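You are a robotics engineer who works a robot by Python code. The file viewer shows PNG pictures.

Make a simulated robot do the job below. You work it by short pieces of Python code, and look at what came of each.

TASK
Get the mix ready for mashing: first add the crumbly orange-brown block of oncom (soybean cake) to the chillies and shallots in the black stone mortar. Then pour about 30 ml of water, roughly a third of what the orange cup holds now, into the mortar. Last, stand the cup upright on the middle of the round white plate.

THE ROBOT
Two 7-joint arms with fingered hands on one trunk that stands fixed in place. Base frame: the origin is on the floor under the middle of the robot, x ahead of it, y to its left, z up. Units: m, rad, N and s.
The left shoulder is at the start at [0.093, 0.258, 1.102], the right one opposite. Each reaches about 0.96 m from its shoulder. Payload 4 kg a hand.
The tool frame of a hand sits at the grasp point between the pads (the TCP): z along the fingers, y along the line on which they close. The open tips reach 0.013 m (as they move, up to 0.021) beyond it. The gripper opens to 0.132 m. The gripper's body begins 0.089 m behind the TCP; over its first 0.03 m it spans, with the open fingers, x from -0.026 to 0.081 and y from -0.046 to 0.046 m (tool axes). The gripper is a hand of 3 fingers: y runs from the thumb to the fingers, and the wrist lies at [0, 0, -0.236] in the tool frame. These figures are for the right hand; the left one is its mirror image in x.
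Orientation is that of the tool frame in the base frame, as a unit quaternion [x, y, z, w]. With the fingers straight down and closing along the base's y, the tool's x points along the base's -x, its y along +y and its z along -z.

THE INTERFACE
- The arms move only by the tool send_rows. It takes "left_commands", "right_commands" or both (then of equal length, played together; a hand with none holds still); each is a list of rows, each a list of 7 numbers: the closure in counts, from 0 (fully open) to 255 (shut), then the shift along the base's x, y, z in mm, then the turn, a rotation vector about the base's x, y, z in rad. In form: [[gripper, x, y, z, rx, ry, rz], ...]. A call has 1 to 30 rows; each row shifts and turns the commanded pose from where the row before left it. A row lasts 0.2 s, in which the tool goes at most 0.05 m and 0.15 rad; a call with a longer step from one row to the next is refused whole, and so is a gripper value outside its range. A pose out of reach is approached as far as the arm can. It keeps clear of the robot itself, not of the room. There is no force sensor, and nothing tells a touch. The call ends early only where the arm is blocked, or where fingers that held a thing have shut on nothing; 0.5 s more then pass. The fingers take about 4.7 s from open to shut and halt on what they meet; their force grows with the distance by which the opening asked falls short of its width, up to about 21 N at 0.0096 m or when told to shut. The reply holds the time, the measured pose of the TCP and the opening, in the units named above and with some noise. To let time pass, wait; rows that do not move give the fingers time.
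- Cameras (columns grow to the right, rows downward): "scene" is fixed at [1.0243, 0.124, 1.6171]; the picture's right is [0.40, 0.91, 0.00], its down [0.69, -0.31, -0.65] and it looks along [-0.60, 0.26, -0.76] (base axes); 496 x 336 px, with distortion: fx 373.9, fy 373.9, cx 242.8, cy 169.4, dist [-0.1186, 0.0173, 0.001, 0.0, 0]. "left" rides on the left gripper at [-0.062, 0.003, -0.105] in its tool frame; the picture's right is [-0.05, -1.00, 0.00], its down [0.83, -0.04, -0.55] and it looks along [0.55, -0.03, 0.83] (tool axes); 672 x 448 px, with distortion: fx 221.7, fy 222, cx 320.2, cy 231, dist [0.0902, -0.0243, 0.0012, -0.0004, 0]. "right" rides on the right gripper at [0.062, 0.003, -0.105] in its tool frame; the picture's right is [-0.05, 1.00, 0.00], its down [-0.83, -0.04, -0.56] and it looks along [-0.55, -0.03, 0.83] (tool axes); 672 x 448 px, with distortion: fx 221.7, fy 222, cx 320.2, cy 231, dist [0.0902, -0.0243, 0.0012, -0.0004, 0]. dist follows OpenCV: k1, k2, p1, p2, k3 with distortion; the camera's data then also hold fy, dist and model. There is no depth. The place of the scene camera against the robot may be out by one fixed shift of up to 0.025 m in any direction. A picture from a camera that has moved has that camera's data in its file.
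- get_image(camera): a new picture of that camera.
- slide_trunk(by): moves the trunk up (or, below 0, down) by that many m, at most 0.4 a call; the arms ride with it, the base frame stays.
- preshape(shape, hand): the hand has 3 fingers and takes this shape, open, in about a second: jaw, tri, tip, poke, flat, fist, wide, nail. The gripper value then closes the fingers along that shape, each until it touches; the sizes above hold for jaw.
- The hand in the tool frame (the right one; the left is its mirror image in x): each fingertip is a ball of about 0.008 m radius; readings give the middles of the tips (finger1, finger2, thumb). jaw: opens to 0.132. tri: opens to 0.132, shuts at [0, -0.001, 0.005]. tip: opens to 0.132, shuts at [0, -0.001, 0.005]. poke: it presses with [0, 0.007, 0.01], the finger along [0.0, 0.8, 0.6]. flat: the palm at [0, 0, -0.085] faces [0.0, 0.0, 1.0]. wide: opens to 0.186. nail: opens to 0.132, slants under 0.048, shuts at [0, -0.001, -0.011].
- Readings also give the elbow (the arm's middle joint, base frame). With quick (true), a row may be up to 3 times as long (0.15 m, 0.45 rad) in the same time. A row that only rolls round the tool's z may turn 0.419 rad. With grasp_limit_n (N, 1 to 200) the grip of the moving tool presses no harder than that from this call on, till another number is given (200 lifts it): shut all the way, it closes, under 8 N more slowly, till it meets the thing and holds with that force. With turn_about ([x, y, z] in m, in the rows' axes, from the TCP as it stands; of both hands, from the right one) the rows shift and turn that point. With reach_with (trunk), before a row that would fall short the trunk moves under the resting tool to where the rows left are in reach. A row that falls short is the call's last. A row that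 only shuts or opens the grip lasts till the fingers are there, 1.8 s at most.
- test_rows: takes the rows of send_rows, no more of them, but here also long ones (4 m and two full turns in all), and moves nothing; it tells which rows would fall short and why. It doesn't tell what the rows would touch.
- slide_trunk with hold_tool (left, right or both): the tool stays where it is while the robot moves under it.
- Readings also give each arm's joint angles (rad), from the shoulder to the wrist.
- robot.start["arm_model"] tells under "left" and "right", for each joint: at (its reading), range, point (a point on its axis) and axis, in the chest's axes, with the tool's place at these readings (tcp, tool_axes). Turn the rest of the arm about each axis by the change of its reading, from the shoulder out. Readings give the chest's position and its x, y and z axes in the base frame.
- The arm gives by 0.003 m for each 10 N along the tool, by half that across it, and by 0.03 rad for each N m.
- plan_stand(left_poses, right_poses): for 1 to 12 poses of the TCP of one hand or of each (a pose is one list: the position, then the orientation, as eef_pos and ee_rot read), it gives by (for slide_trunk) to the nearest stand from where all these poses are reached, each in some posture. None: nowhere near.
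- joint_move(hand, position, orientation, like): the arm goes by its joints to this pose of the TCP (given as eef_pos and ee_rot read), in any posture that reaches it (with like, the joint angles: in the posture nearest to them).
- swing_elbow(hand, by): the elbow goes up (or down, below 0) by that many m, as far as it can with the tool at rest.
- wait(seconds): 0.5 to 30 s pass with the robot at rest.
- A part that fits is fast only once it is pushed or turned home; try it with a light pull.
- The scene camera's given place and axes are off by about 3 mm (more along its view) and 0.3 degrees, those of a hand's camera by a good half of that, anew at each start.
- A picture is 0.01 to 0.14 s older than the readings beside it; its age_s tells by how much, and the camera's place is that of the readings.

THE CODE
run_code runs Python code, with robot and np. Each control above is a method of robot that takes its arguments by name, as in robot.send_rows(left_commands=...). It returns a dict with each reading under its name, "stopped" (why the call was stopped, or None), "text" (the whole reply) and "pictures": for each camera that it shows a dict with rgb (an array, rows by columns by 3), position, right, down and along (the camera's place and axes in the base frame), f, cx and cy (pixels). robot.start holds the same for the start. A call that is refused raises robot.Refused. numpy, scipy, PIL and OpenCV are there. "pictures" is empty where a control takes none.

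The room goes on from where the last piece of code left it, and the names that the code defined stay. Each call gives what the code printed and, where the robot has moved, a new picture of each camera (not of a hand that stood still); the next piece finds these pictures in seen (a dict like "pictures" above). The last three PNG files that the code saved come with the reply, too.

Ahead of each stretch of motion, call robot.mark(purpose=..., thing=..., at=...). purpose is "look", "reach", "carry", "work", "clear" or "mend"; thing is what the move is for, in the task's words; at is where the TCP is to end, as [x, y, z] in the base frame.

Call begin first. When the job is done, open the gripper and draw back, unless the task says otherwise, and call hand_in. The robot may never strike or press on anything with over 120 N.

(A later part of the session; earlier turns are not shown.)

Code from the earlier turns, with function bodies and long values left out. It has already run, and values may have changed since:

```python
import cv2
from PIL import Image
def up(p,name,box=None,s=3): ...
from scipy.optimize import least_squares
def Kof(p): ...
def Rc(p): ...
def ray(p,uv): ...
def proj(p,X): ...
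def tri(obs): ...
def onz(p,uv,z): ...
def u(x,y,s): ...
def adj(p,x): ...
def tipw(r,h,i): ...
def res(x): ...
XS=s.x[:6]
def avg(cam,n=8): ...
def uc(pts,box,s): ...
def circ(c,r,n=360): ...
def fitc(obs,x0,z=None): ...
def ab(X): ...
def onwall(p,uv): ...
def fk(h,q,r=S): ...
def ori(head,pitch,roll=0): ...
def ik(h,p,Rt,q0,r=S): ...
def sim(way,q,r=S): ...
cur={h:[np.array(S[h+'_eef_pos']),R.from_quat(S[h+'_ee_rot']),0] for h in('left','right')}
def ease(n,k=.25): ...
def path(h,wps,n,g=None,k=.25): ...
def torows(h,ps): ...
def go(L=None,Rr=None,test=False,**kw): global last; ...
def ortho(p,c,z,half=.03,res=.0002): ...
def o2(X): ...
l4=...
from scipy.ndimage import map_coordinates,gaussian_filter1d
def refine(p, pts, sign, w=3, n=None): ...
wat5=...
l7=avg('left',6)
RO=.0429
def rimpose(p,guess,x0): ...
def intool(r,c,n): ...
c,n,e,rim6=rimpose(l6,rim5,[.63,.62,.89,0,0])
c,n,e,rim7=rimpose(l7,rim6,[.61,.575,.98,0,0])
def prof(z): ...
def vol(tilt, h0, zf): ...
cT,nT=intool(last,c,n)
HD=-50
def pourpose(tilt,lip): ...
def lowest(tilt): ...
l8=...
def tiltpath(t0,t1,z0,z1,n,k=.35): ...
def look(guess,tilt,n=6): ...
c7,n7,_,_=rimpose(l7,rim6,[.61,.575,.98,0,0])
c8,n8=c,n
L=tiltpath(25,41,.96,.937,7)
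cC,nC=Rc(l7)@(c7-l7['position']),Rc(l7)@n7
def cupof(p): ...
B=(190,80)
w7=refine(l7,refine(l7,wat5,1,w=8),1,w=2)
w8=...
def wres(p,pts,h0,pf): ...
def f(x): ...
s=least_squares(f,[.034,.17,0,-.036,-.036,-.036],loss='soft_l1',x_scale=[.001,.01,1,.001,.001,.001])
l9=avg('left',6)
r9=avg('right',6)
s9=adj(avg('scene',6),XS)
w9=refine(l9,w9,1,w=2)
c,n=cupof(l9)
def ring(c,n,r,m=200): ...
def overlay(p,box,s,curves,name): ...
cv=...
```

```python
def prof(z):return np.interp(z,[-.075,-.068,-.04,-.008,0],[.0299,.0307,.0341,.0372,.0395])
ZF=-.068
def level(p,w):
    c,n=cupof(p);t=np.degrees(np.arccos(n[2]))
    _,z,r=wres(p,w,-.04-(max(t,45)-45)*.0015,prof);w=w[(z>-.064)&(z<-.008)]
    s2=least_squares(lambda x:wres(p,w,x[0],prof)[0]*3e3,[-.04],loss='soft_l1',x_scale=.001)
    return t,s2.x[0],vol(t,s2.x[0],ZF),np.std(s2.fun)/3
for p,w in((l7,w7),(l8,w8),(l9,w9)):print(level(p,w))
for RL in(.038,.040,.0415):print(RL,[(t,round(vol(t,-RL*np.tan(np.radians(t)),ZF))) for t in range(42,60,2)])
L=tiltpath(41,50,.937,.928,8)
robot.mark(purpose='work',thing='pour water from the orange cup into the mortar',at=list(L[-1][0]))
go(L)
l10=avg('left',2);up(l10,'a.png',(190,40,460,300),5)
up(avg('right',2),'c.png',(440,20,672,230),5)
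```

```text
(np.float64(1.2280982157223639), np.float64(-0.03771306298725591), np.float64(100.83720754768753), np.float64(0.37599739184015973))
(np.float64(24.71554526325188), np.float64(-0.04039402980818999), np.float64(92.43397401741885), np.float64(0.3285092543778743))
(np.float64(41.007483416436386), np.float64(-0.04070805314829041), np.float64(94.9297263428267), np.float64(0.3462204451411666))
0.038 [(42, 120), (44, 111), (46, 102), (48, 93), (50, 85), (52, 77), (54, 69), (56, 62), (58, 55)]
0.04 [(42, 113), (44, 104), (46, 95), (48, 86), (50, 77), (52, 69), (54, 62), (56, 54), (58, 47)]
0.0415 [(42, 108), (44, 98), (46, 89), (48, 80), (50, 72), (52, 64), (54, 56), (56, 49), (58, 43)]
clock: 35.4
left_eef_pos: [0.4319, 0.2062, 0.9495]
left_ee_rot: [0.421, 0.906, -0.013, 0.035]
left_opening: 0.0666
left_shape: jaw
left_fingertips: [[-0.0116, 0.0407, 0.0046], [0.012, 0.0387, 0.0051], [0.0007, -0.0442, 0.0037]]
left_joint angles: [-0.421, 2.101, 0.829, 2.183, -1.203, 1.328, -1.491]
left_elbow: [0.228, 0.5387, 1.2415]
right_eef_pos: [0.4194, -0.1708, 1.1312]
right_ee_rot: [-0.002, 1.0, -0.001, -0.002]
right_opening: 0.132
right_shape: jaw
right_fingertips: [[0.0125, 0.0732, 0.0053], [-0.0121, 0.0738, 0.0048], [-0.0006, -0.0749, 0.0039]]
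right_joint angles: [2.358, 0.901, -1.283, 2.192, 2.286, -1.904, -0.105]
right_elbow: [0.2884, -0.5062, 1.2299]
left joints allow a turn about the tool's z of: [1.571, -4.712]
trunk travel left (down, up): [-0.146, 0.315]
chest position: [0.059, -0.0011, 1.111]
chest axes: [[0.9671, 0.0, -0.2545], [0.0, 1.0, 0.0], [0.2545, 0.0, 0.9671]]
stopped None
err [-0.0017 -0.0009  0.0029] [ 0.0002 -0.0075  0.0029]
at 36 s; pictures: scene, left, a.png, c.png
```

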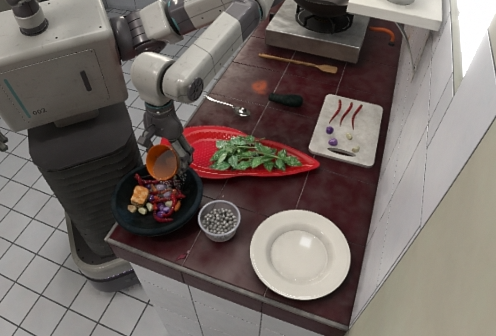

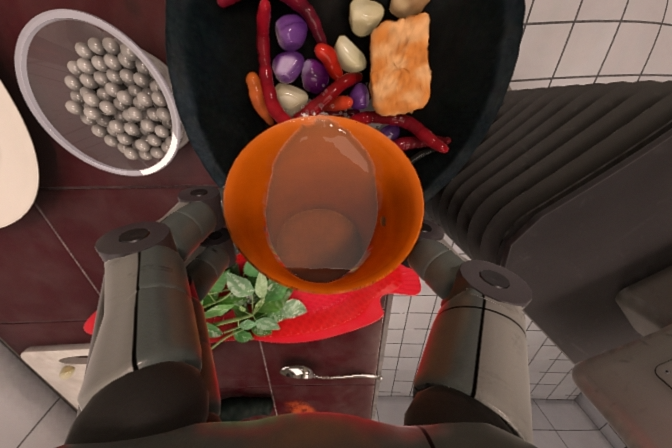

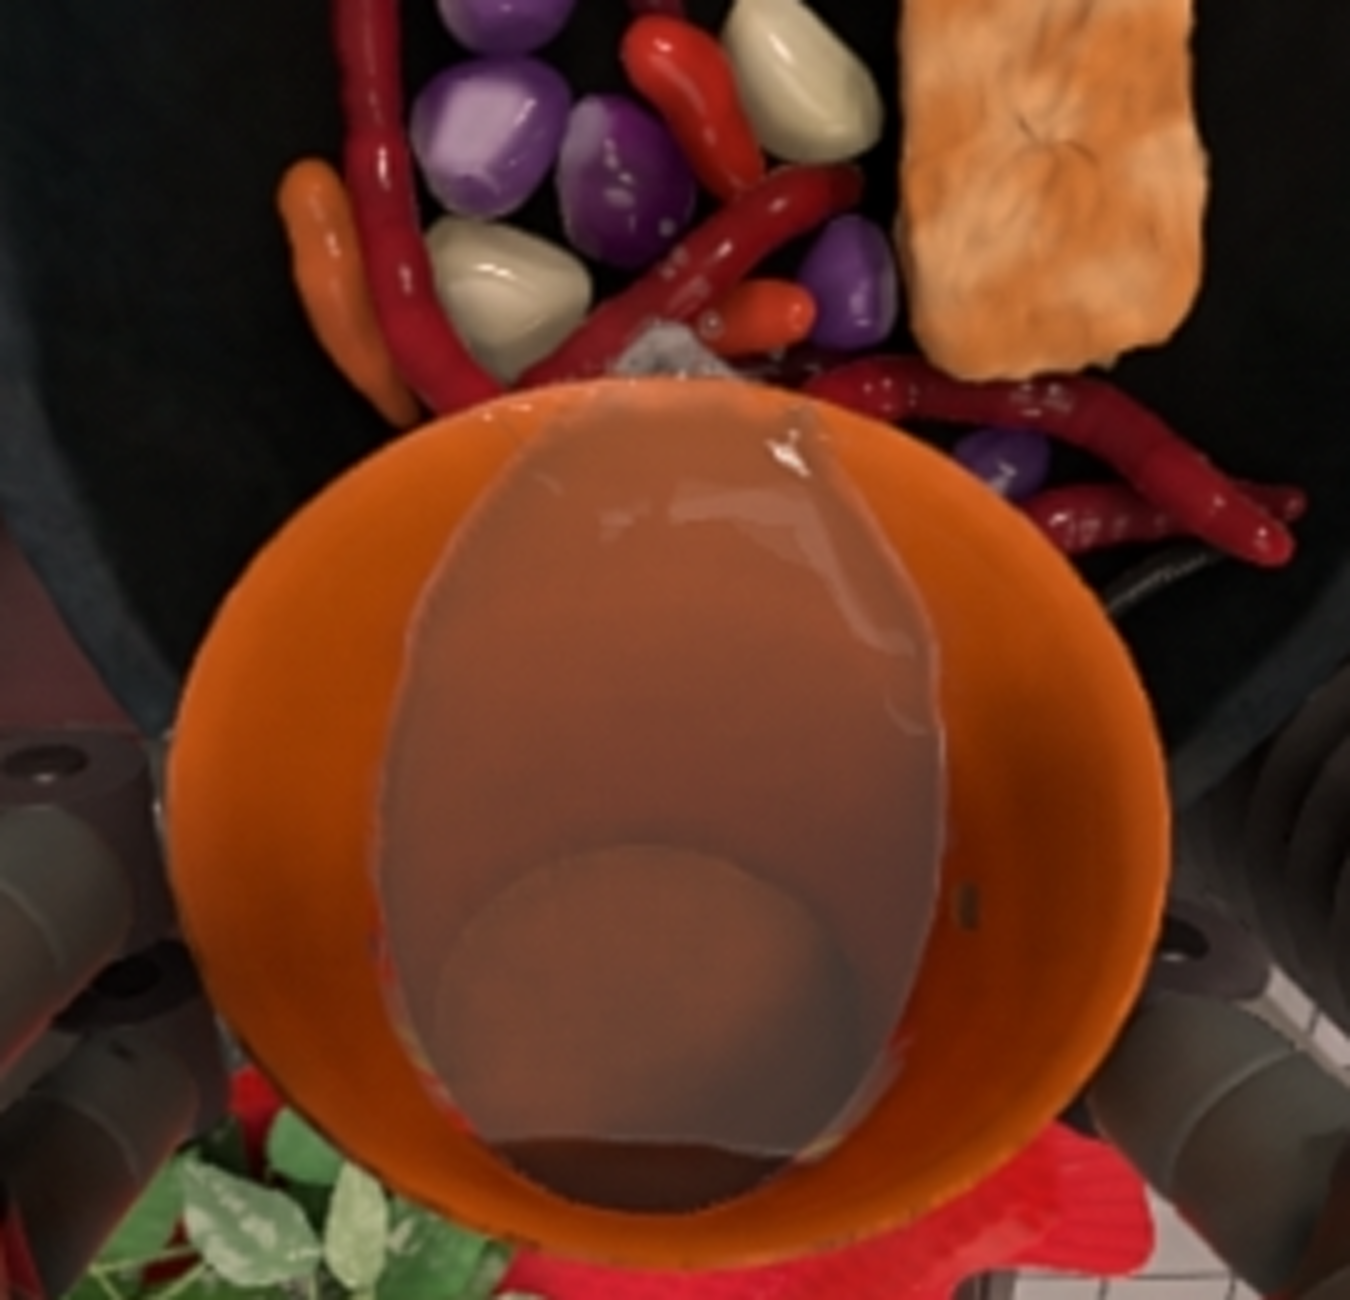

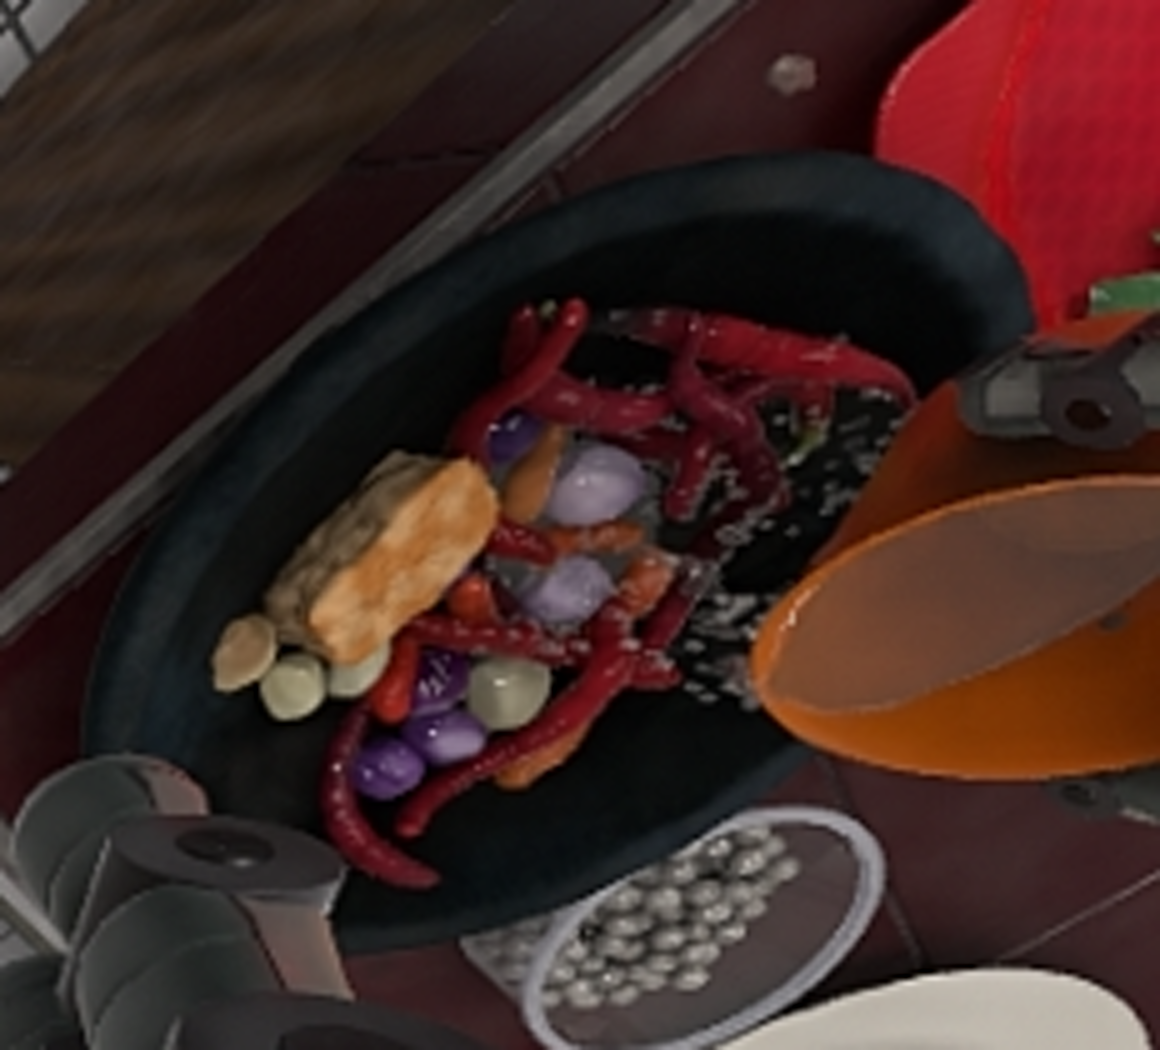

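```python
l11=avg('left',2);r11=avg('right',2)
w10=refine(l10,uc([(660,360),(520,455),(420,610),(380,850),(400,1030),(480,1140),(660,1220),(840,1125),(915,980),(945,780),(910,580),(820,440)],(190,40),5),1)
print(level(l10,w10))
w11=refine(l11,w10,1,w=4);print(level(l11,w11))
up(l11,'a.png',(190,40,460,300),5);up(r11,'c.png',(440,20,672,230),5)
```

```text
(np.float64(49.77662523660737), np.float64(-0.04314507182512402), np.float64(91.77514629807202), np.float64(0.3653756971850714))
(np.float64(49.699705378547044), np.float64(-0.046240709707390665), np.float64(81.5363680774181), np.float64(0.5543524831411314))
at 40 s; pictures: a.png, c.png
```

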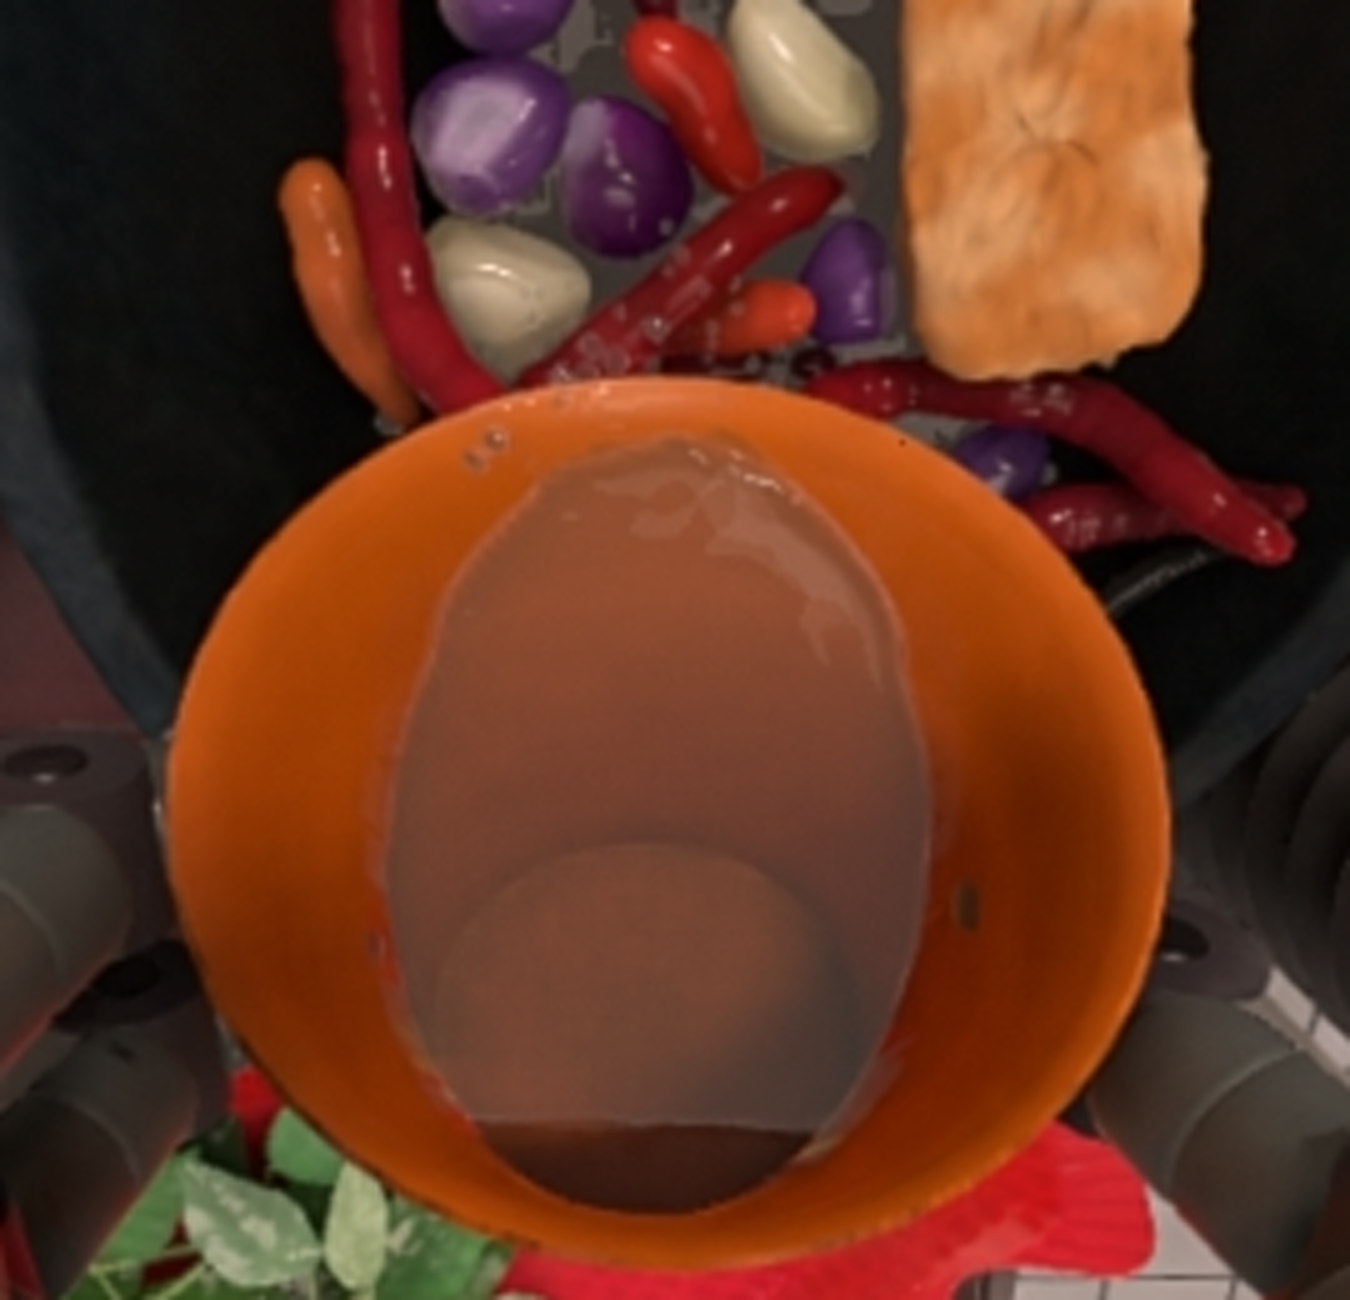

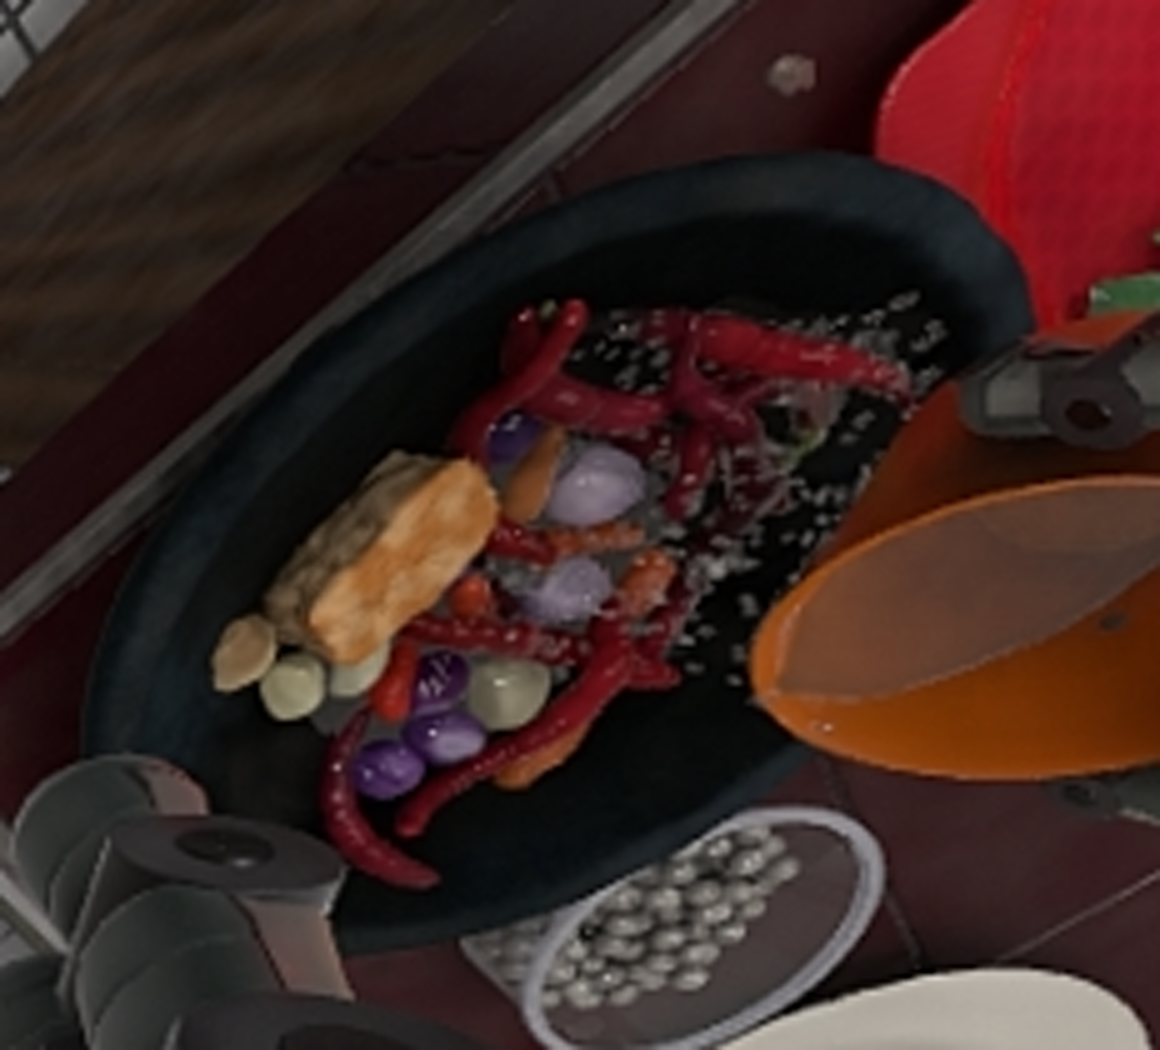

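```python
l12=avg('left',6);r12=avg('right',6);s12=adj(avg('scene',6),XS)
B2=(190,40)
g12=uc([(670,437),(540,485),(445,610),(395,780),(388,900),(410,1040),(465,1120),(840,1130),(900,1010),(930,830),(900,630),(800,495)],B2,5)
w12=refine(l12,g12,1,w=3);print(level(l12,w12))
def oncupz(p,uv,z):
    c,n=cupof(p);o,d=ray(p,uv);X=o+d*((c+n*z-o)@n)/(d@n);return X,np.linalg.norm(X-c-n*z)
c,n=cupof(l12)
for zf in(-.062,-.065,-.068):
    print(zf,'floor r',[round(oncupz(l12,uv,zf)[1],4) for uv in uc([(480,1140),(550,1192),(660,1215),(760,1188),(810,1145)],B2,5)])
    h=[(oncupz(l12,uv,zf)[0][2]-c[2])/n[2] for uv in uc([(500,1122),(650,1122),(800,1128)],B2,5)];print('  h0',np.array(h),vol(49.7,np.mean(h),zf),vol(41,-.0405,zf),vol(0,-.0385,zf))
    h=[(oncupz(l9,uv,zf)[0][2]-cupof(l9)[0][2])/cupof(l9)[1][2] for uv in uc([(660,1016)],B,5)];print('  at 41 h0>=',h)
cv=[(ring(c,n,RO),(255,255,255))]+[(np.array([onz(l12,uv,(c+n*h)[2]) for uv in w12]),col) for h,col in((-.046,(0,255,0)),(-.052,(0,200,255)))]
overlay(r12,(580,70,672,190),10,cv,'b.png');up(l12,'a.png',(190,40,460,300),5);up(s12,'c.png',(100,120,215,245),8)
```

```text
(np.float64(49.699705378547044), np.float64(-0.048351135749134716), np.float64(74.91484339931779), np.float64(0.3620251723562821))
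-0.062 floor r [np.float64(0.0311), np.float64(0.0311), np.float64(0.0312), np.float64(0.0312), np.float64(0.0307)]
  h0 [-0.0386 -0.0396 -0.0397] 88.23925008621916 77.88102396833733 79.94140816510941
  at 41 h0>= [np.float64(-0.03485661667493867)]
-0.065 floor r [np.float64(0.0309), np.float64(0.0308), np.float64(0.0308), np.float64(0.031), np.float64(0.0307)]
  h0 [-0.0424 -0.0433 -0.0435] 84.094692150778 86.74880964347446 89.07349076602087
  at 41 h0>= [np.float64(-0.03818946240381304)]
-0.068 floor r [np.float64(0.0308), np.float64(0.0304), np.float64(0.0304), np.float64(0.0308), np.float64(0.0307)]
  h0 [-0.0461 -0.0471 -0.0472] 79.75841463000188 95.68275031246623 97.78355602898631
  at 41 h0>= [np.float64(-0.04152230813268756)]
at 44 s; pictures: b.png, a.png, c.png
```

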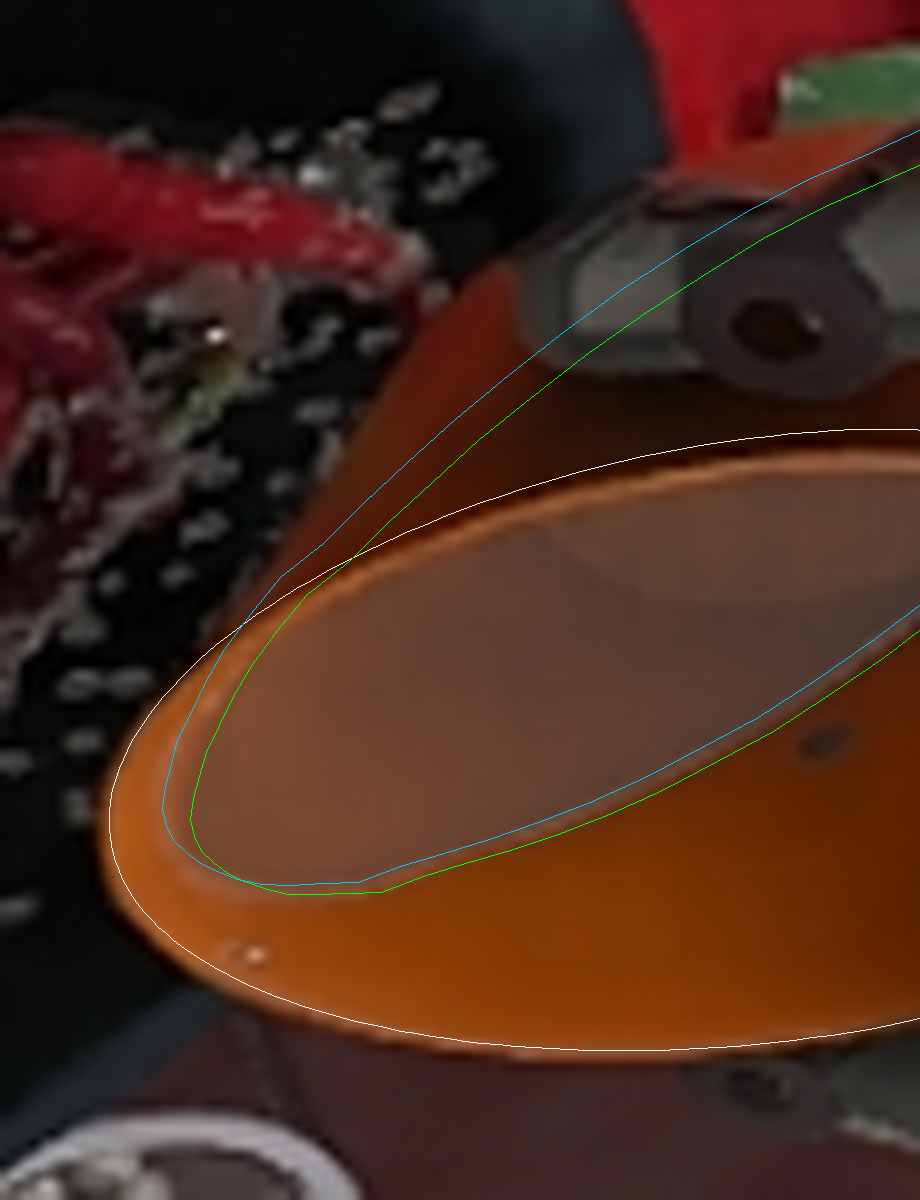

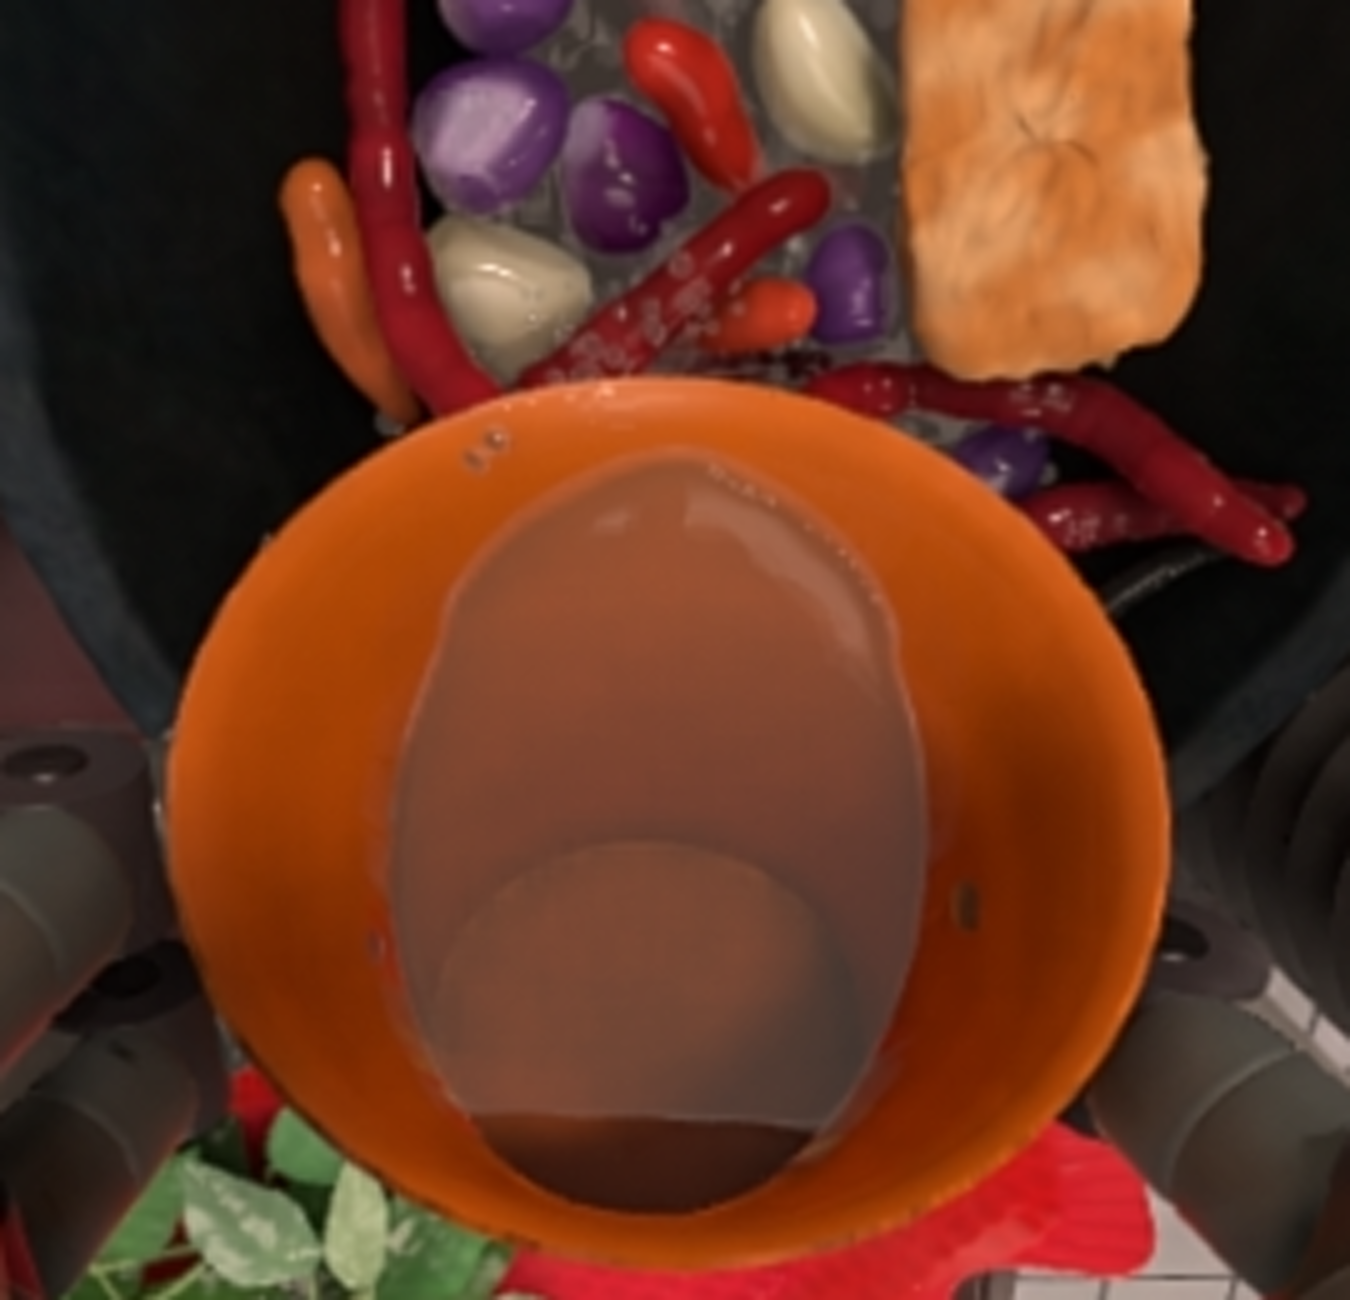

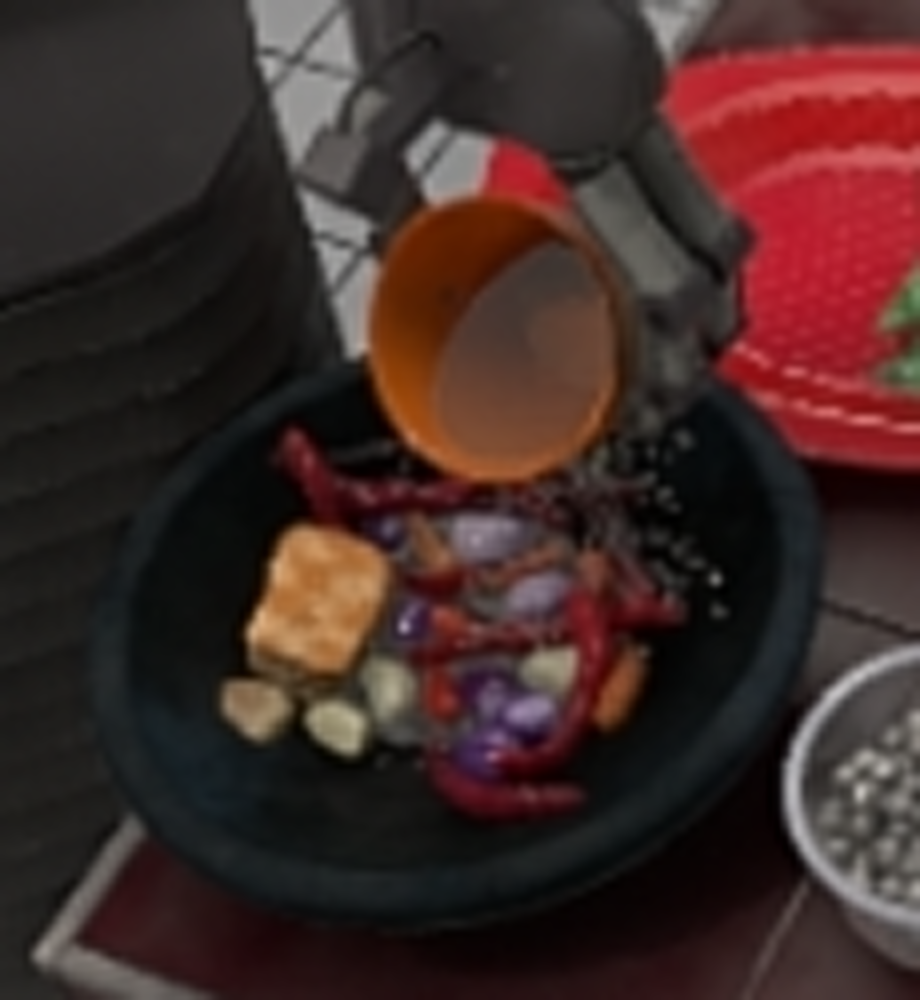

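```python
lip0=np.array([.466,.168,.928]);lip1=np.array([.481,.150,.924])
L=[(*pourpose(50+3.2*s**2,lip0+(lip1-lip0)*s),255) for s in ease(6,.5)]
robot.mark(purpose='work',thing='pour water from the orange cup into the mortar',at=list(L[-1][0]))
go(L)
robot.wait(seconds=2)
l13=avg('left',2);up(l13,'a.png',(190,40,460,300),5);up(avg('right',2),'c.png',(440,20,672,230),5)
print(level(l13,refine(l13,w12,1,w=4)))
```

```text
clock: 46.1
left_eef_pos: [0.4478, 0.1879, 0.947]
left_ee_rot: [0.423, 0.906, -0.004, 0.009]
left_opening: 0.0666
left_shape: jaw
left_fingertips: [[-0.0116, 0.0407, 0.0046], [0.012, 0.0387, 0.0051], [0.0007, -0.0442, 0.0037]]
left_joint angles: [-0.469, 2.236, 0.848, 2.1, -1.15, 1.318, -1.482]
left_elbow: [0.2582, 0.5105, 1.2579]
right_eef_pos: [0.4192, -0.1706, 1.1313]
right_ee_rot: [-0.002, 1.0, -0.001, -0.002]
right_opening: 0.132
right_shape: jaw
right_fingertips: [[0.0125, 0.0732, 0.0053], [-0.0121, 0.0738, 0.0048], [-0.0006, -0.0749, 0.0039]]
right_joint angles: [2.358, 0.901, -1.283, 2.192, 2.288, -1.904, -0.105]
right_elbow: [0.2884, -0.5062, 1.2299]
left joints allow a turn about the tool's z of: [1.571, -4.712]
trunk travel left (down, up): [-0.146, 0.315]
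chest position: [0.0591, -0.0009, 1.111]
chest axes: [[0.9671, 0.0, -0.2545], [0.0, 1.0, -0.0002], [0.2545, 0.0002, 0.9671]]
stopped None
err [-0.0015 -0.0003  0.0016] [-0.0042 -0.004  -0.0009]
(np.float64(52.79333735125465), np.float64(-0.051318288212114496), np.float64(69.96984187721779), np.float64(0.4281459855858645))
at 49 s; pictures: scene, left, a.png, c.png
```

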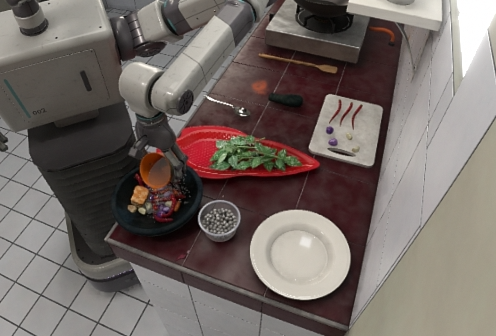

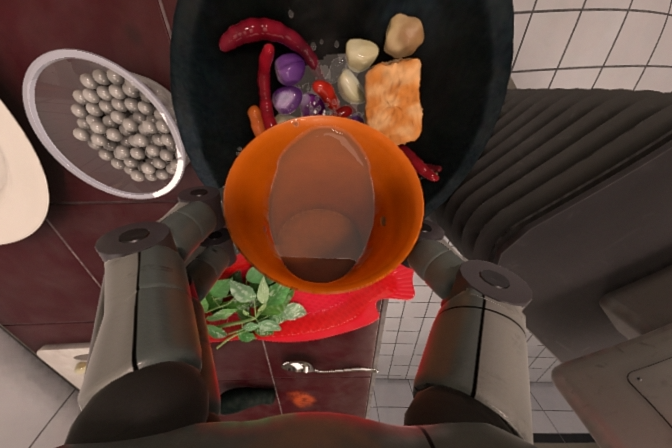

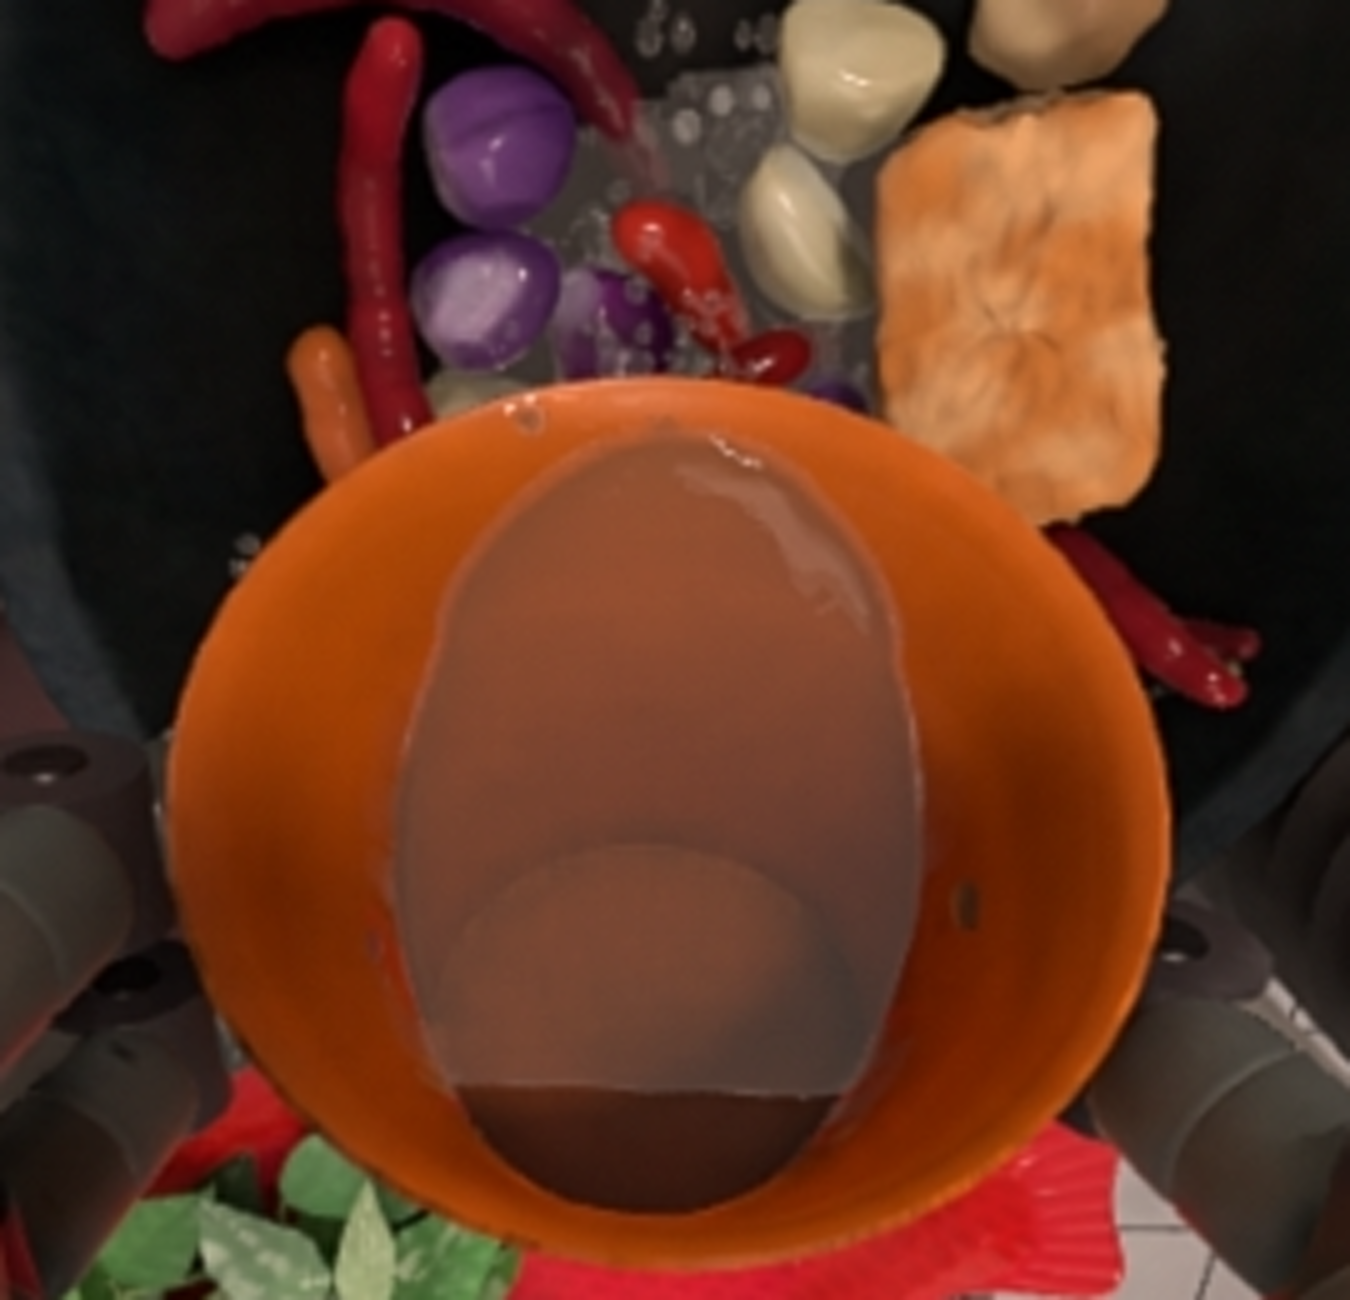

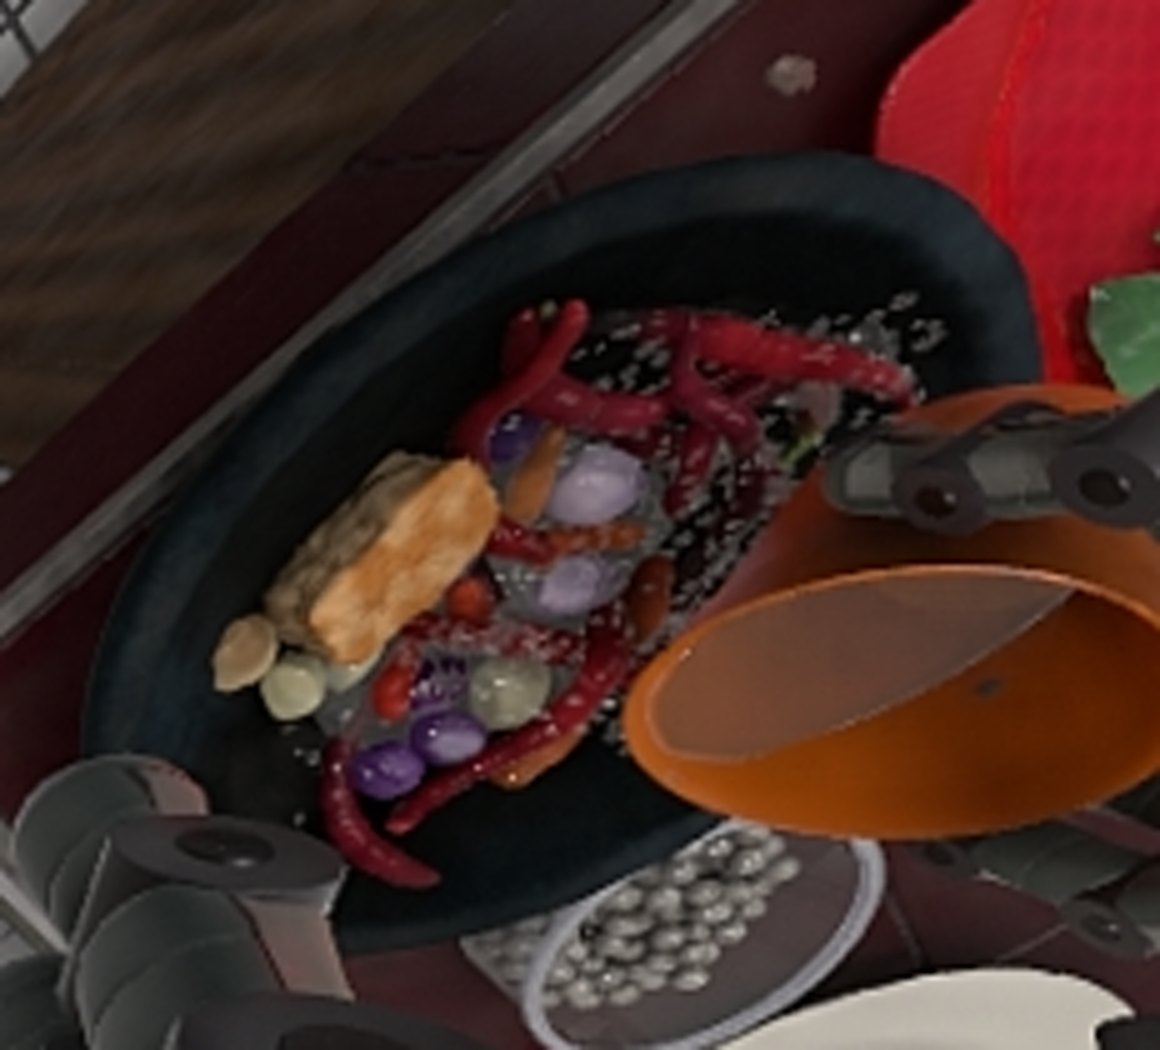

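```python
def floorline(p):
    ch=p['rgb'].astype(float)[...,2]+p['rgb'].astype(float)[...,1];out=[]
    for x in(300,310,320,330,340):
        ys=np.arange(240,275,.1);v=map_coordinates(ch[:,x-2:x+3].mean(1),[ys],order=3);out.append((x,ys[np.argmin(gaussian_filter1d(v,6,order=1))]))
    c,n=cupof(p);t=np.degrees(np.arccos(n[2]));h=np.mean([(oncupz(p,uv,ZF)[0][2]-c[2])/n[2] for uv in out]);return t,h,vol(t,h,ZF)
l14=avg('left',6)
for p in(l10,l11,l12,l13,l14):print(np.array(level(p,refine(p,w10 if p is l10 else w12,1,w=4))),np.array(floorline(p)))
up(l14,'a.png',(190,40,460,300),5)
```

```text
[49.7766 -0.043  92.1179  0.5571] [49.7766 -0.0435 90.5682]
[49.6997 -0.0475 77.466   0.3802] [49.6997 -0.0468 79.7886]
[49.6997 -0.0483 75.0791  0.3807] [49.6997 -0.0477 77.0328]
[52.7933 -0.0513 69.9698  0.4281] [52.7933 -0.0505 72.3049]
[52.7945 -0.0532 64.8295  0.4828] [52.7945 -0.0526 66.4392]
at 53 s; pictures: a.png
```

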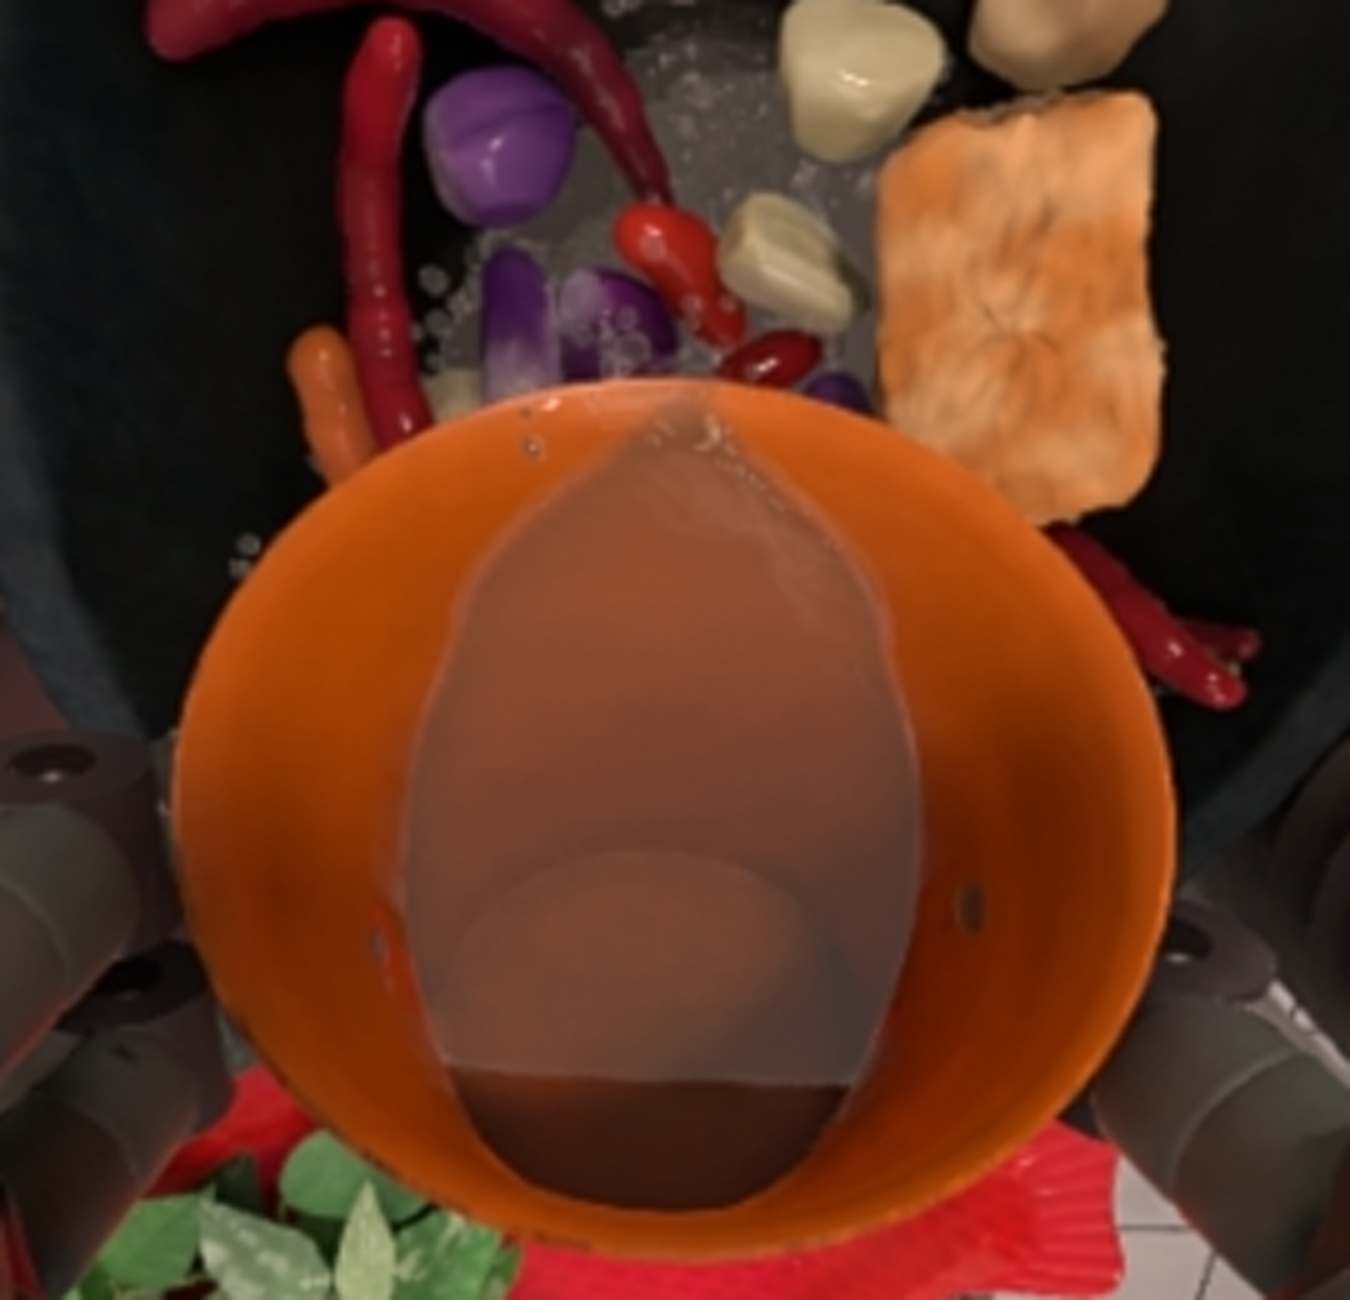

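```python
l15=robot.get_image(camera='left')['pictures']['left']
lip2=np.array([.484,.150,.96])
L=[(*pourpose(53.2+(25-53.2)*s,lip1+(lip2-lip1)*s),255) for s in ease(7,.3)]
robot.mark(purpose='work',thing='pour water from the orange cup into the mortar',at=list(L[-1][0]))
go(L)
l16=avg('left',4);up(l15,'a.png',(190,40,460,300),4);up(l16,'b.png',(190,80,460,300),5);up(avg('right',2),'c.png',(440,20,672,230),5)
print(floorline(l15))
```

```text
clock: 58.5
left_eef_pos: [0.4484, 0.1897, 0.957]
left_ee_rot: [0.408, 0.878, -0.103, 0.229]
left_opening: 0.0665
left_shape: jaw
left_fingertips: [[-0.0116, 0.04, 0.0047], [0.0122, 0.0375, 0.0051], [-0.0009, -0.0447, 0.0038]]
left_joint angles: [-0.384, 1.756, 0.805, 2.335, -1.372, 1.072, -1.552]
left_elbow: [0.1595, 0.5886, 1.1536]
right_eef_pos: [0.4194, -0.1703, 1.1313]
right_ee_rot: [-0.002, 1.0, -0.001, -0.002]
right_opening: 0.132
right_shape: jaw
right_fingertips: [[0.0125, 0.0732, 0.0053], [-0.0121, 0.0738, 0.0048], [-0.0006, -0.0749, 0.0039]]
right_joint angles: [2.358, 0.901, -1.283, 2.19, 2.286, -1.904, -0.106]
right_elbow: [0.2884, -0.5062, 1.2299]
left joints allow a turn about the tool's z of: [1.396, -4.538]
trunk travel left (down, up): [-0.146, 0.315]
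chest position: [0.0586, -0.0006, 1.111]
chest axes: [[0.9672, -0.0002, -0.2541], [0.0, 1.0, -0.0004], [0.2541, 0.0004, 0.9672]]
stopped None
err [-0.0012 -0.0018  0.0016] [ 0.0028 -0.0055  0.0042]
(np.float64(52.79362325790773), np.float64(-0.05474996513309342), np.float64(60.55883557696037))
at 59 s; pictures: scene, left, a.png, b.png, c.png
```

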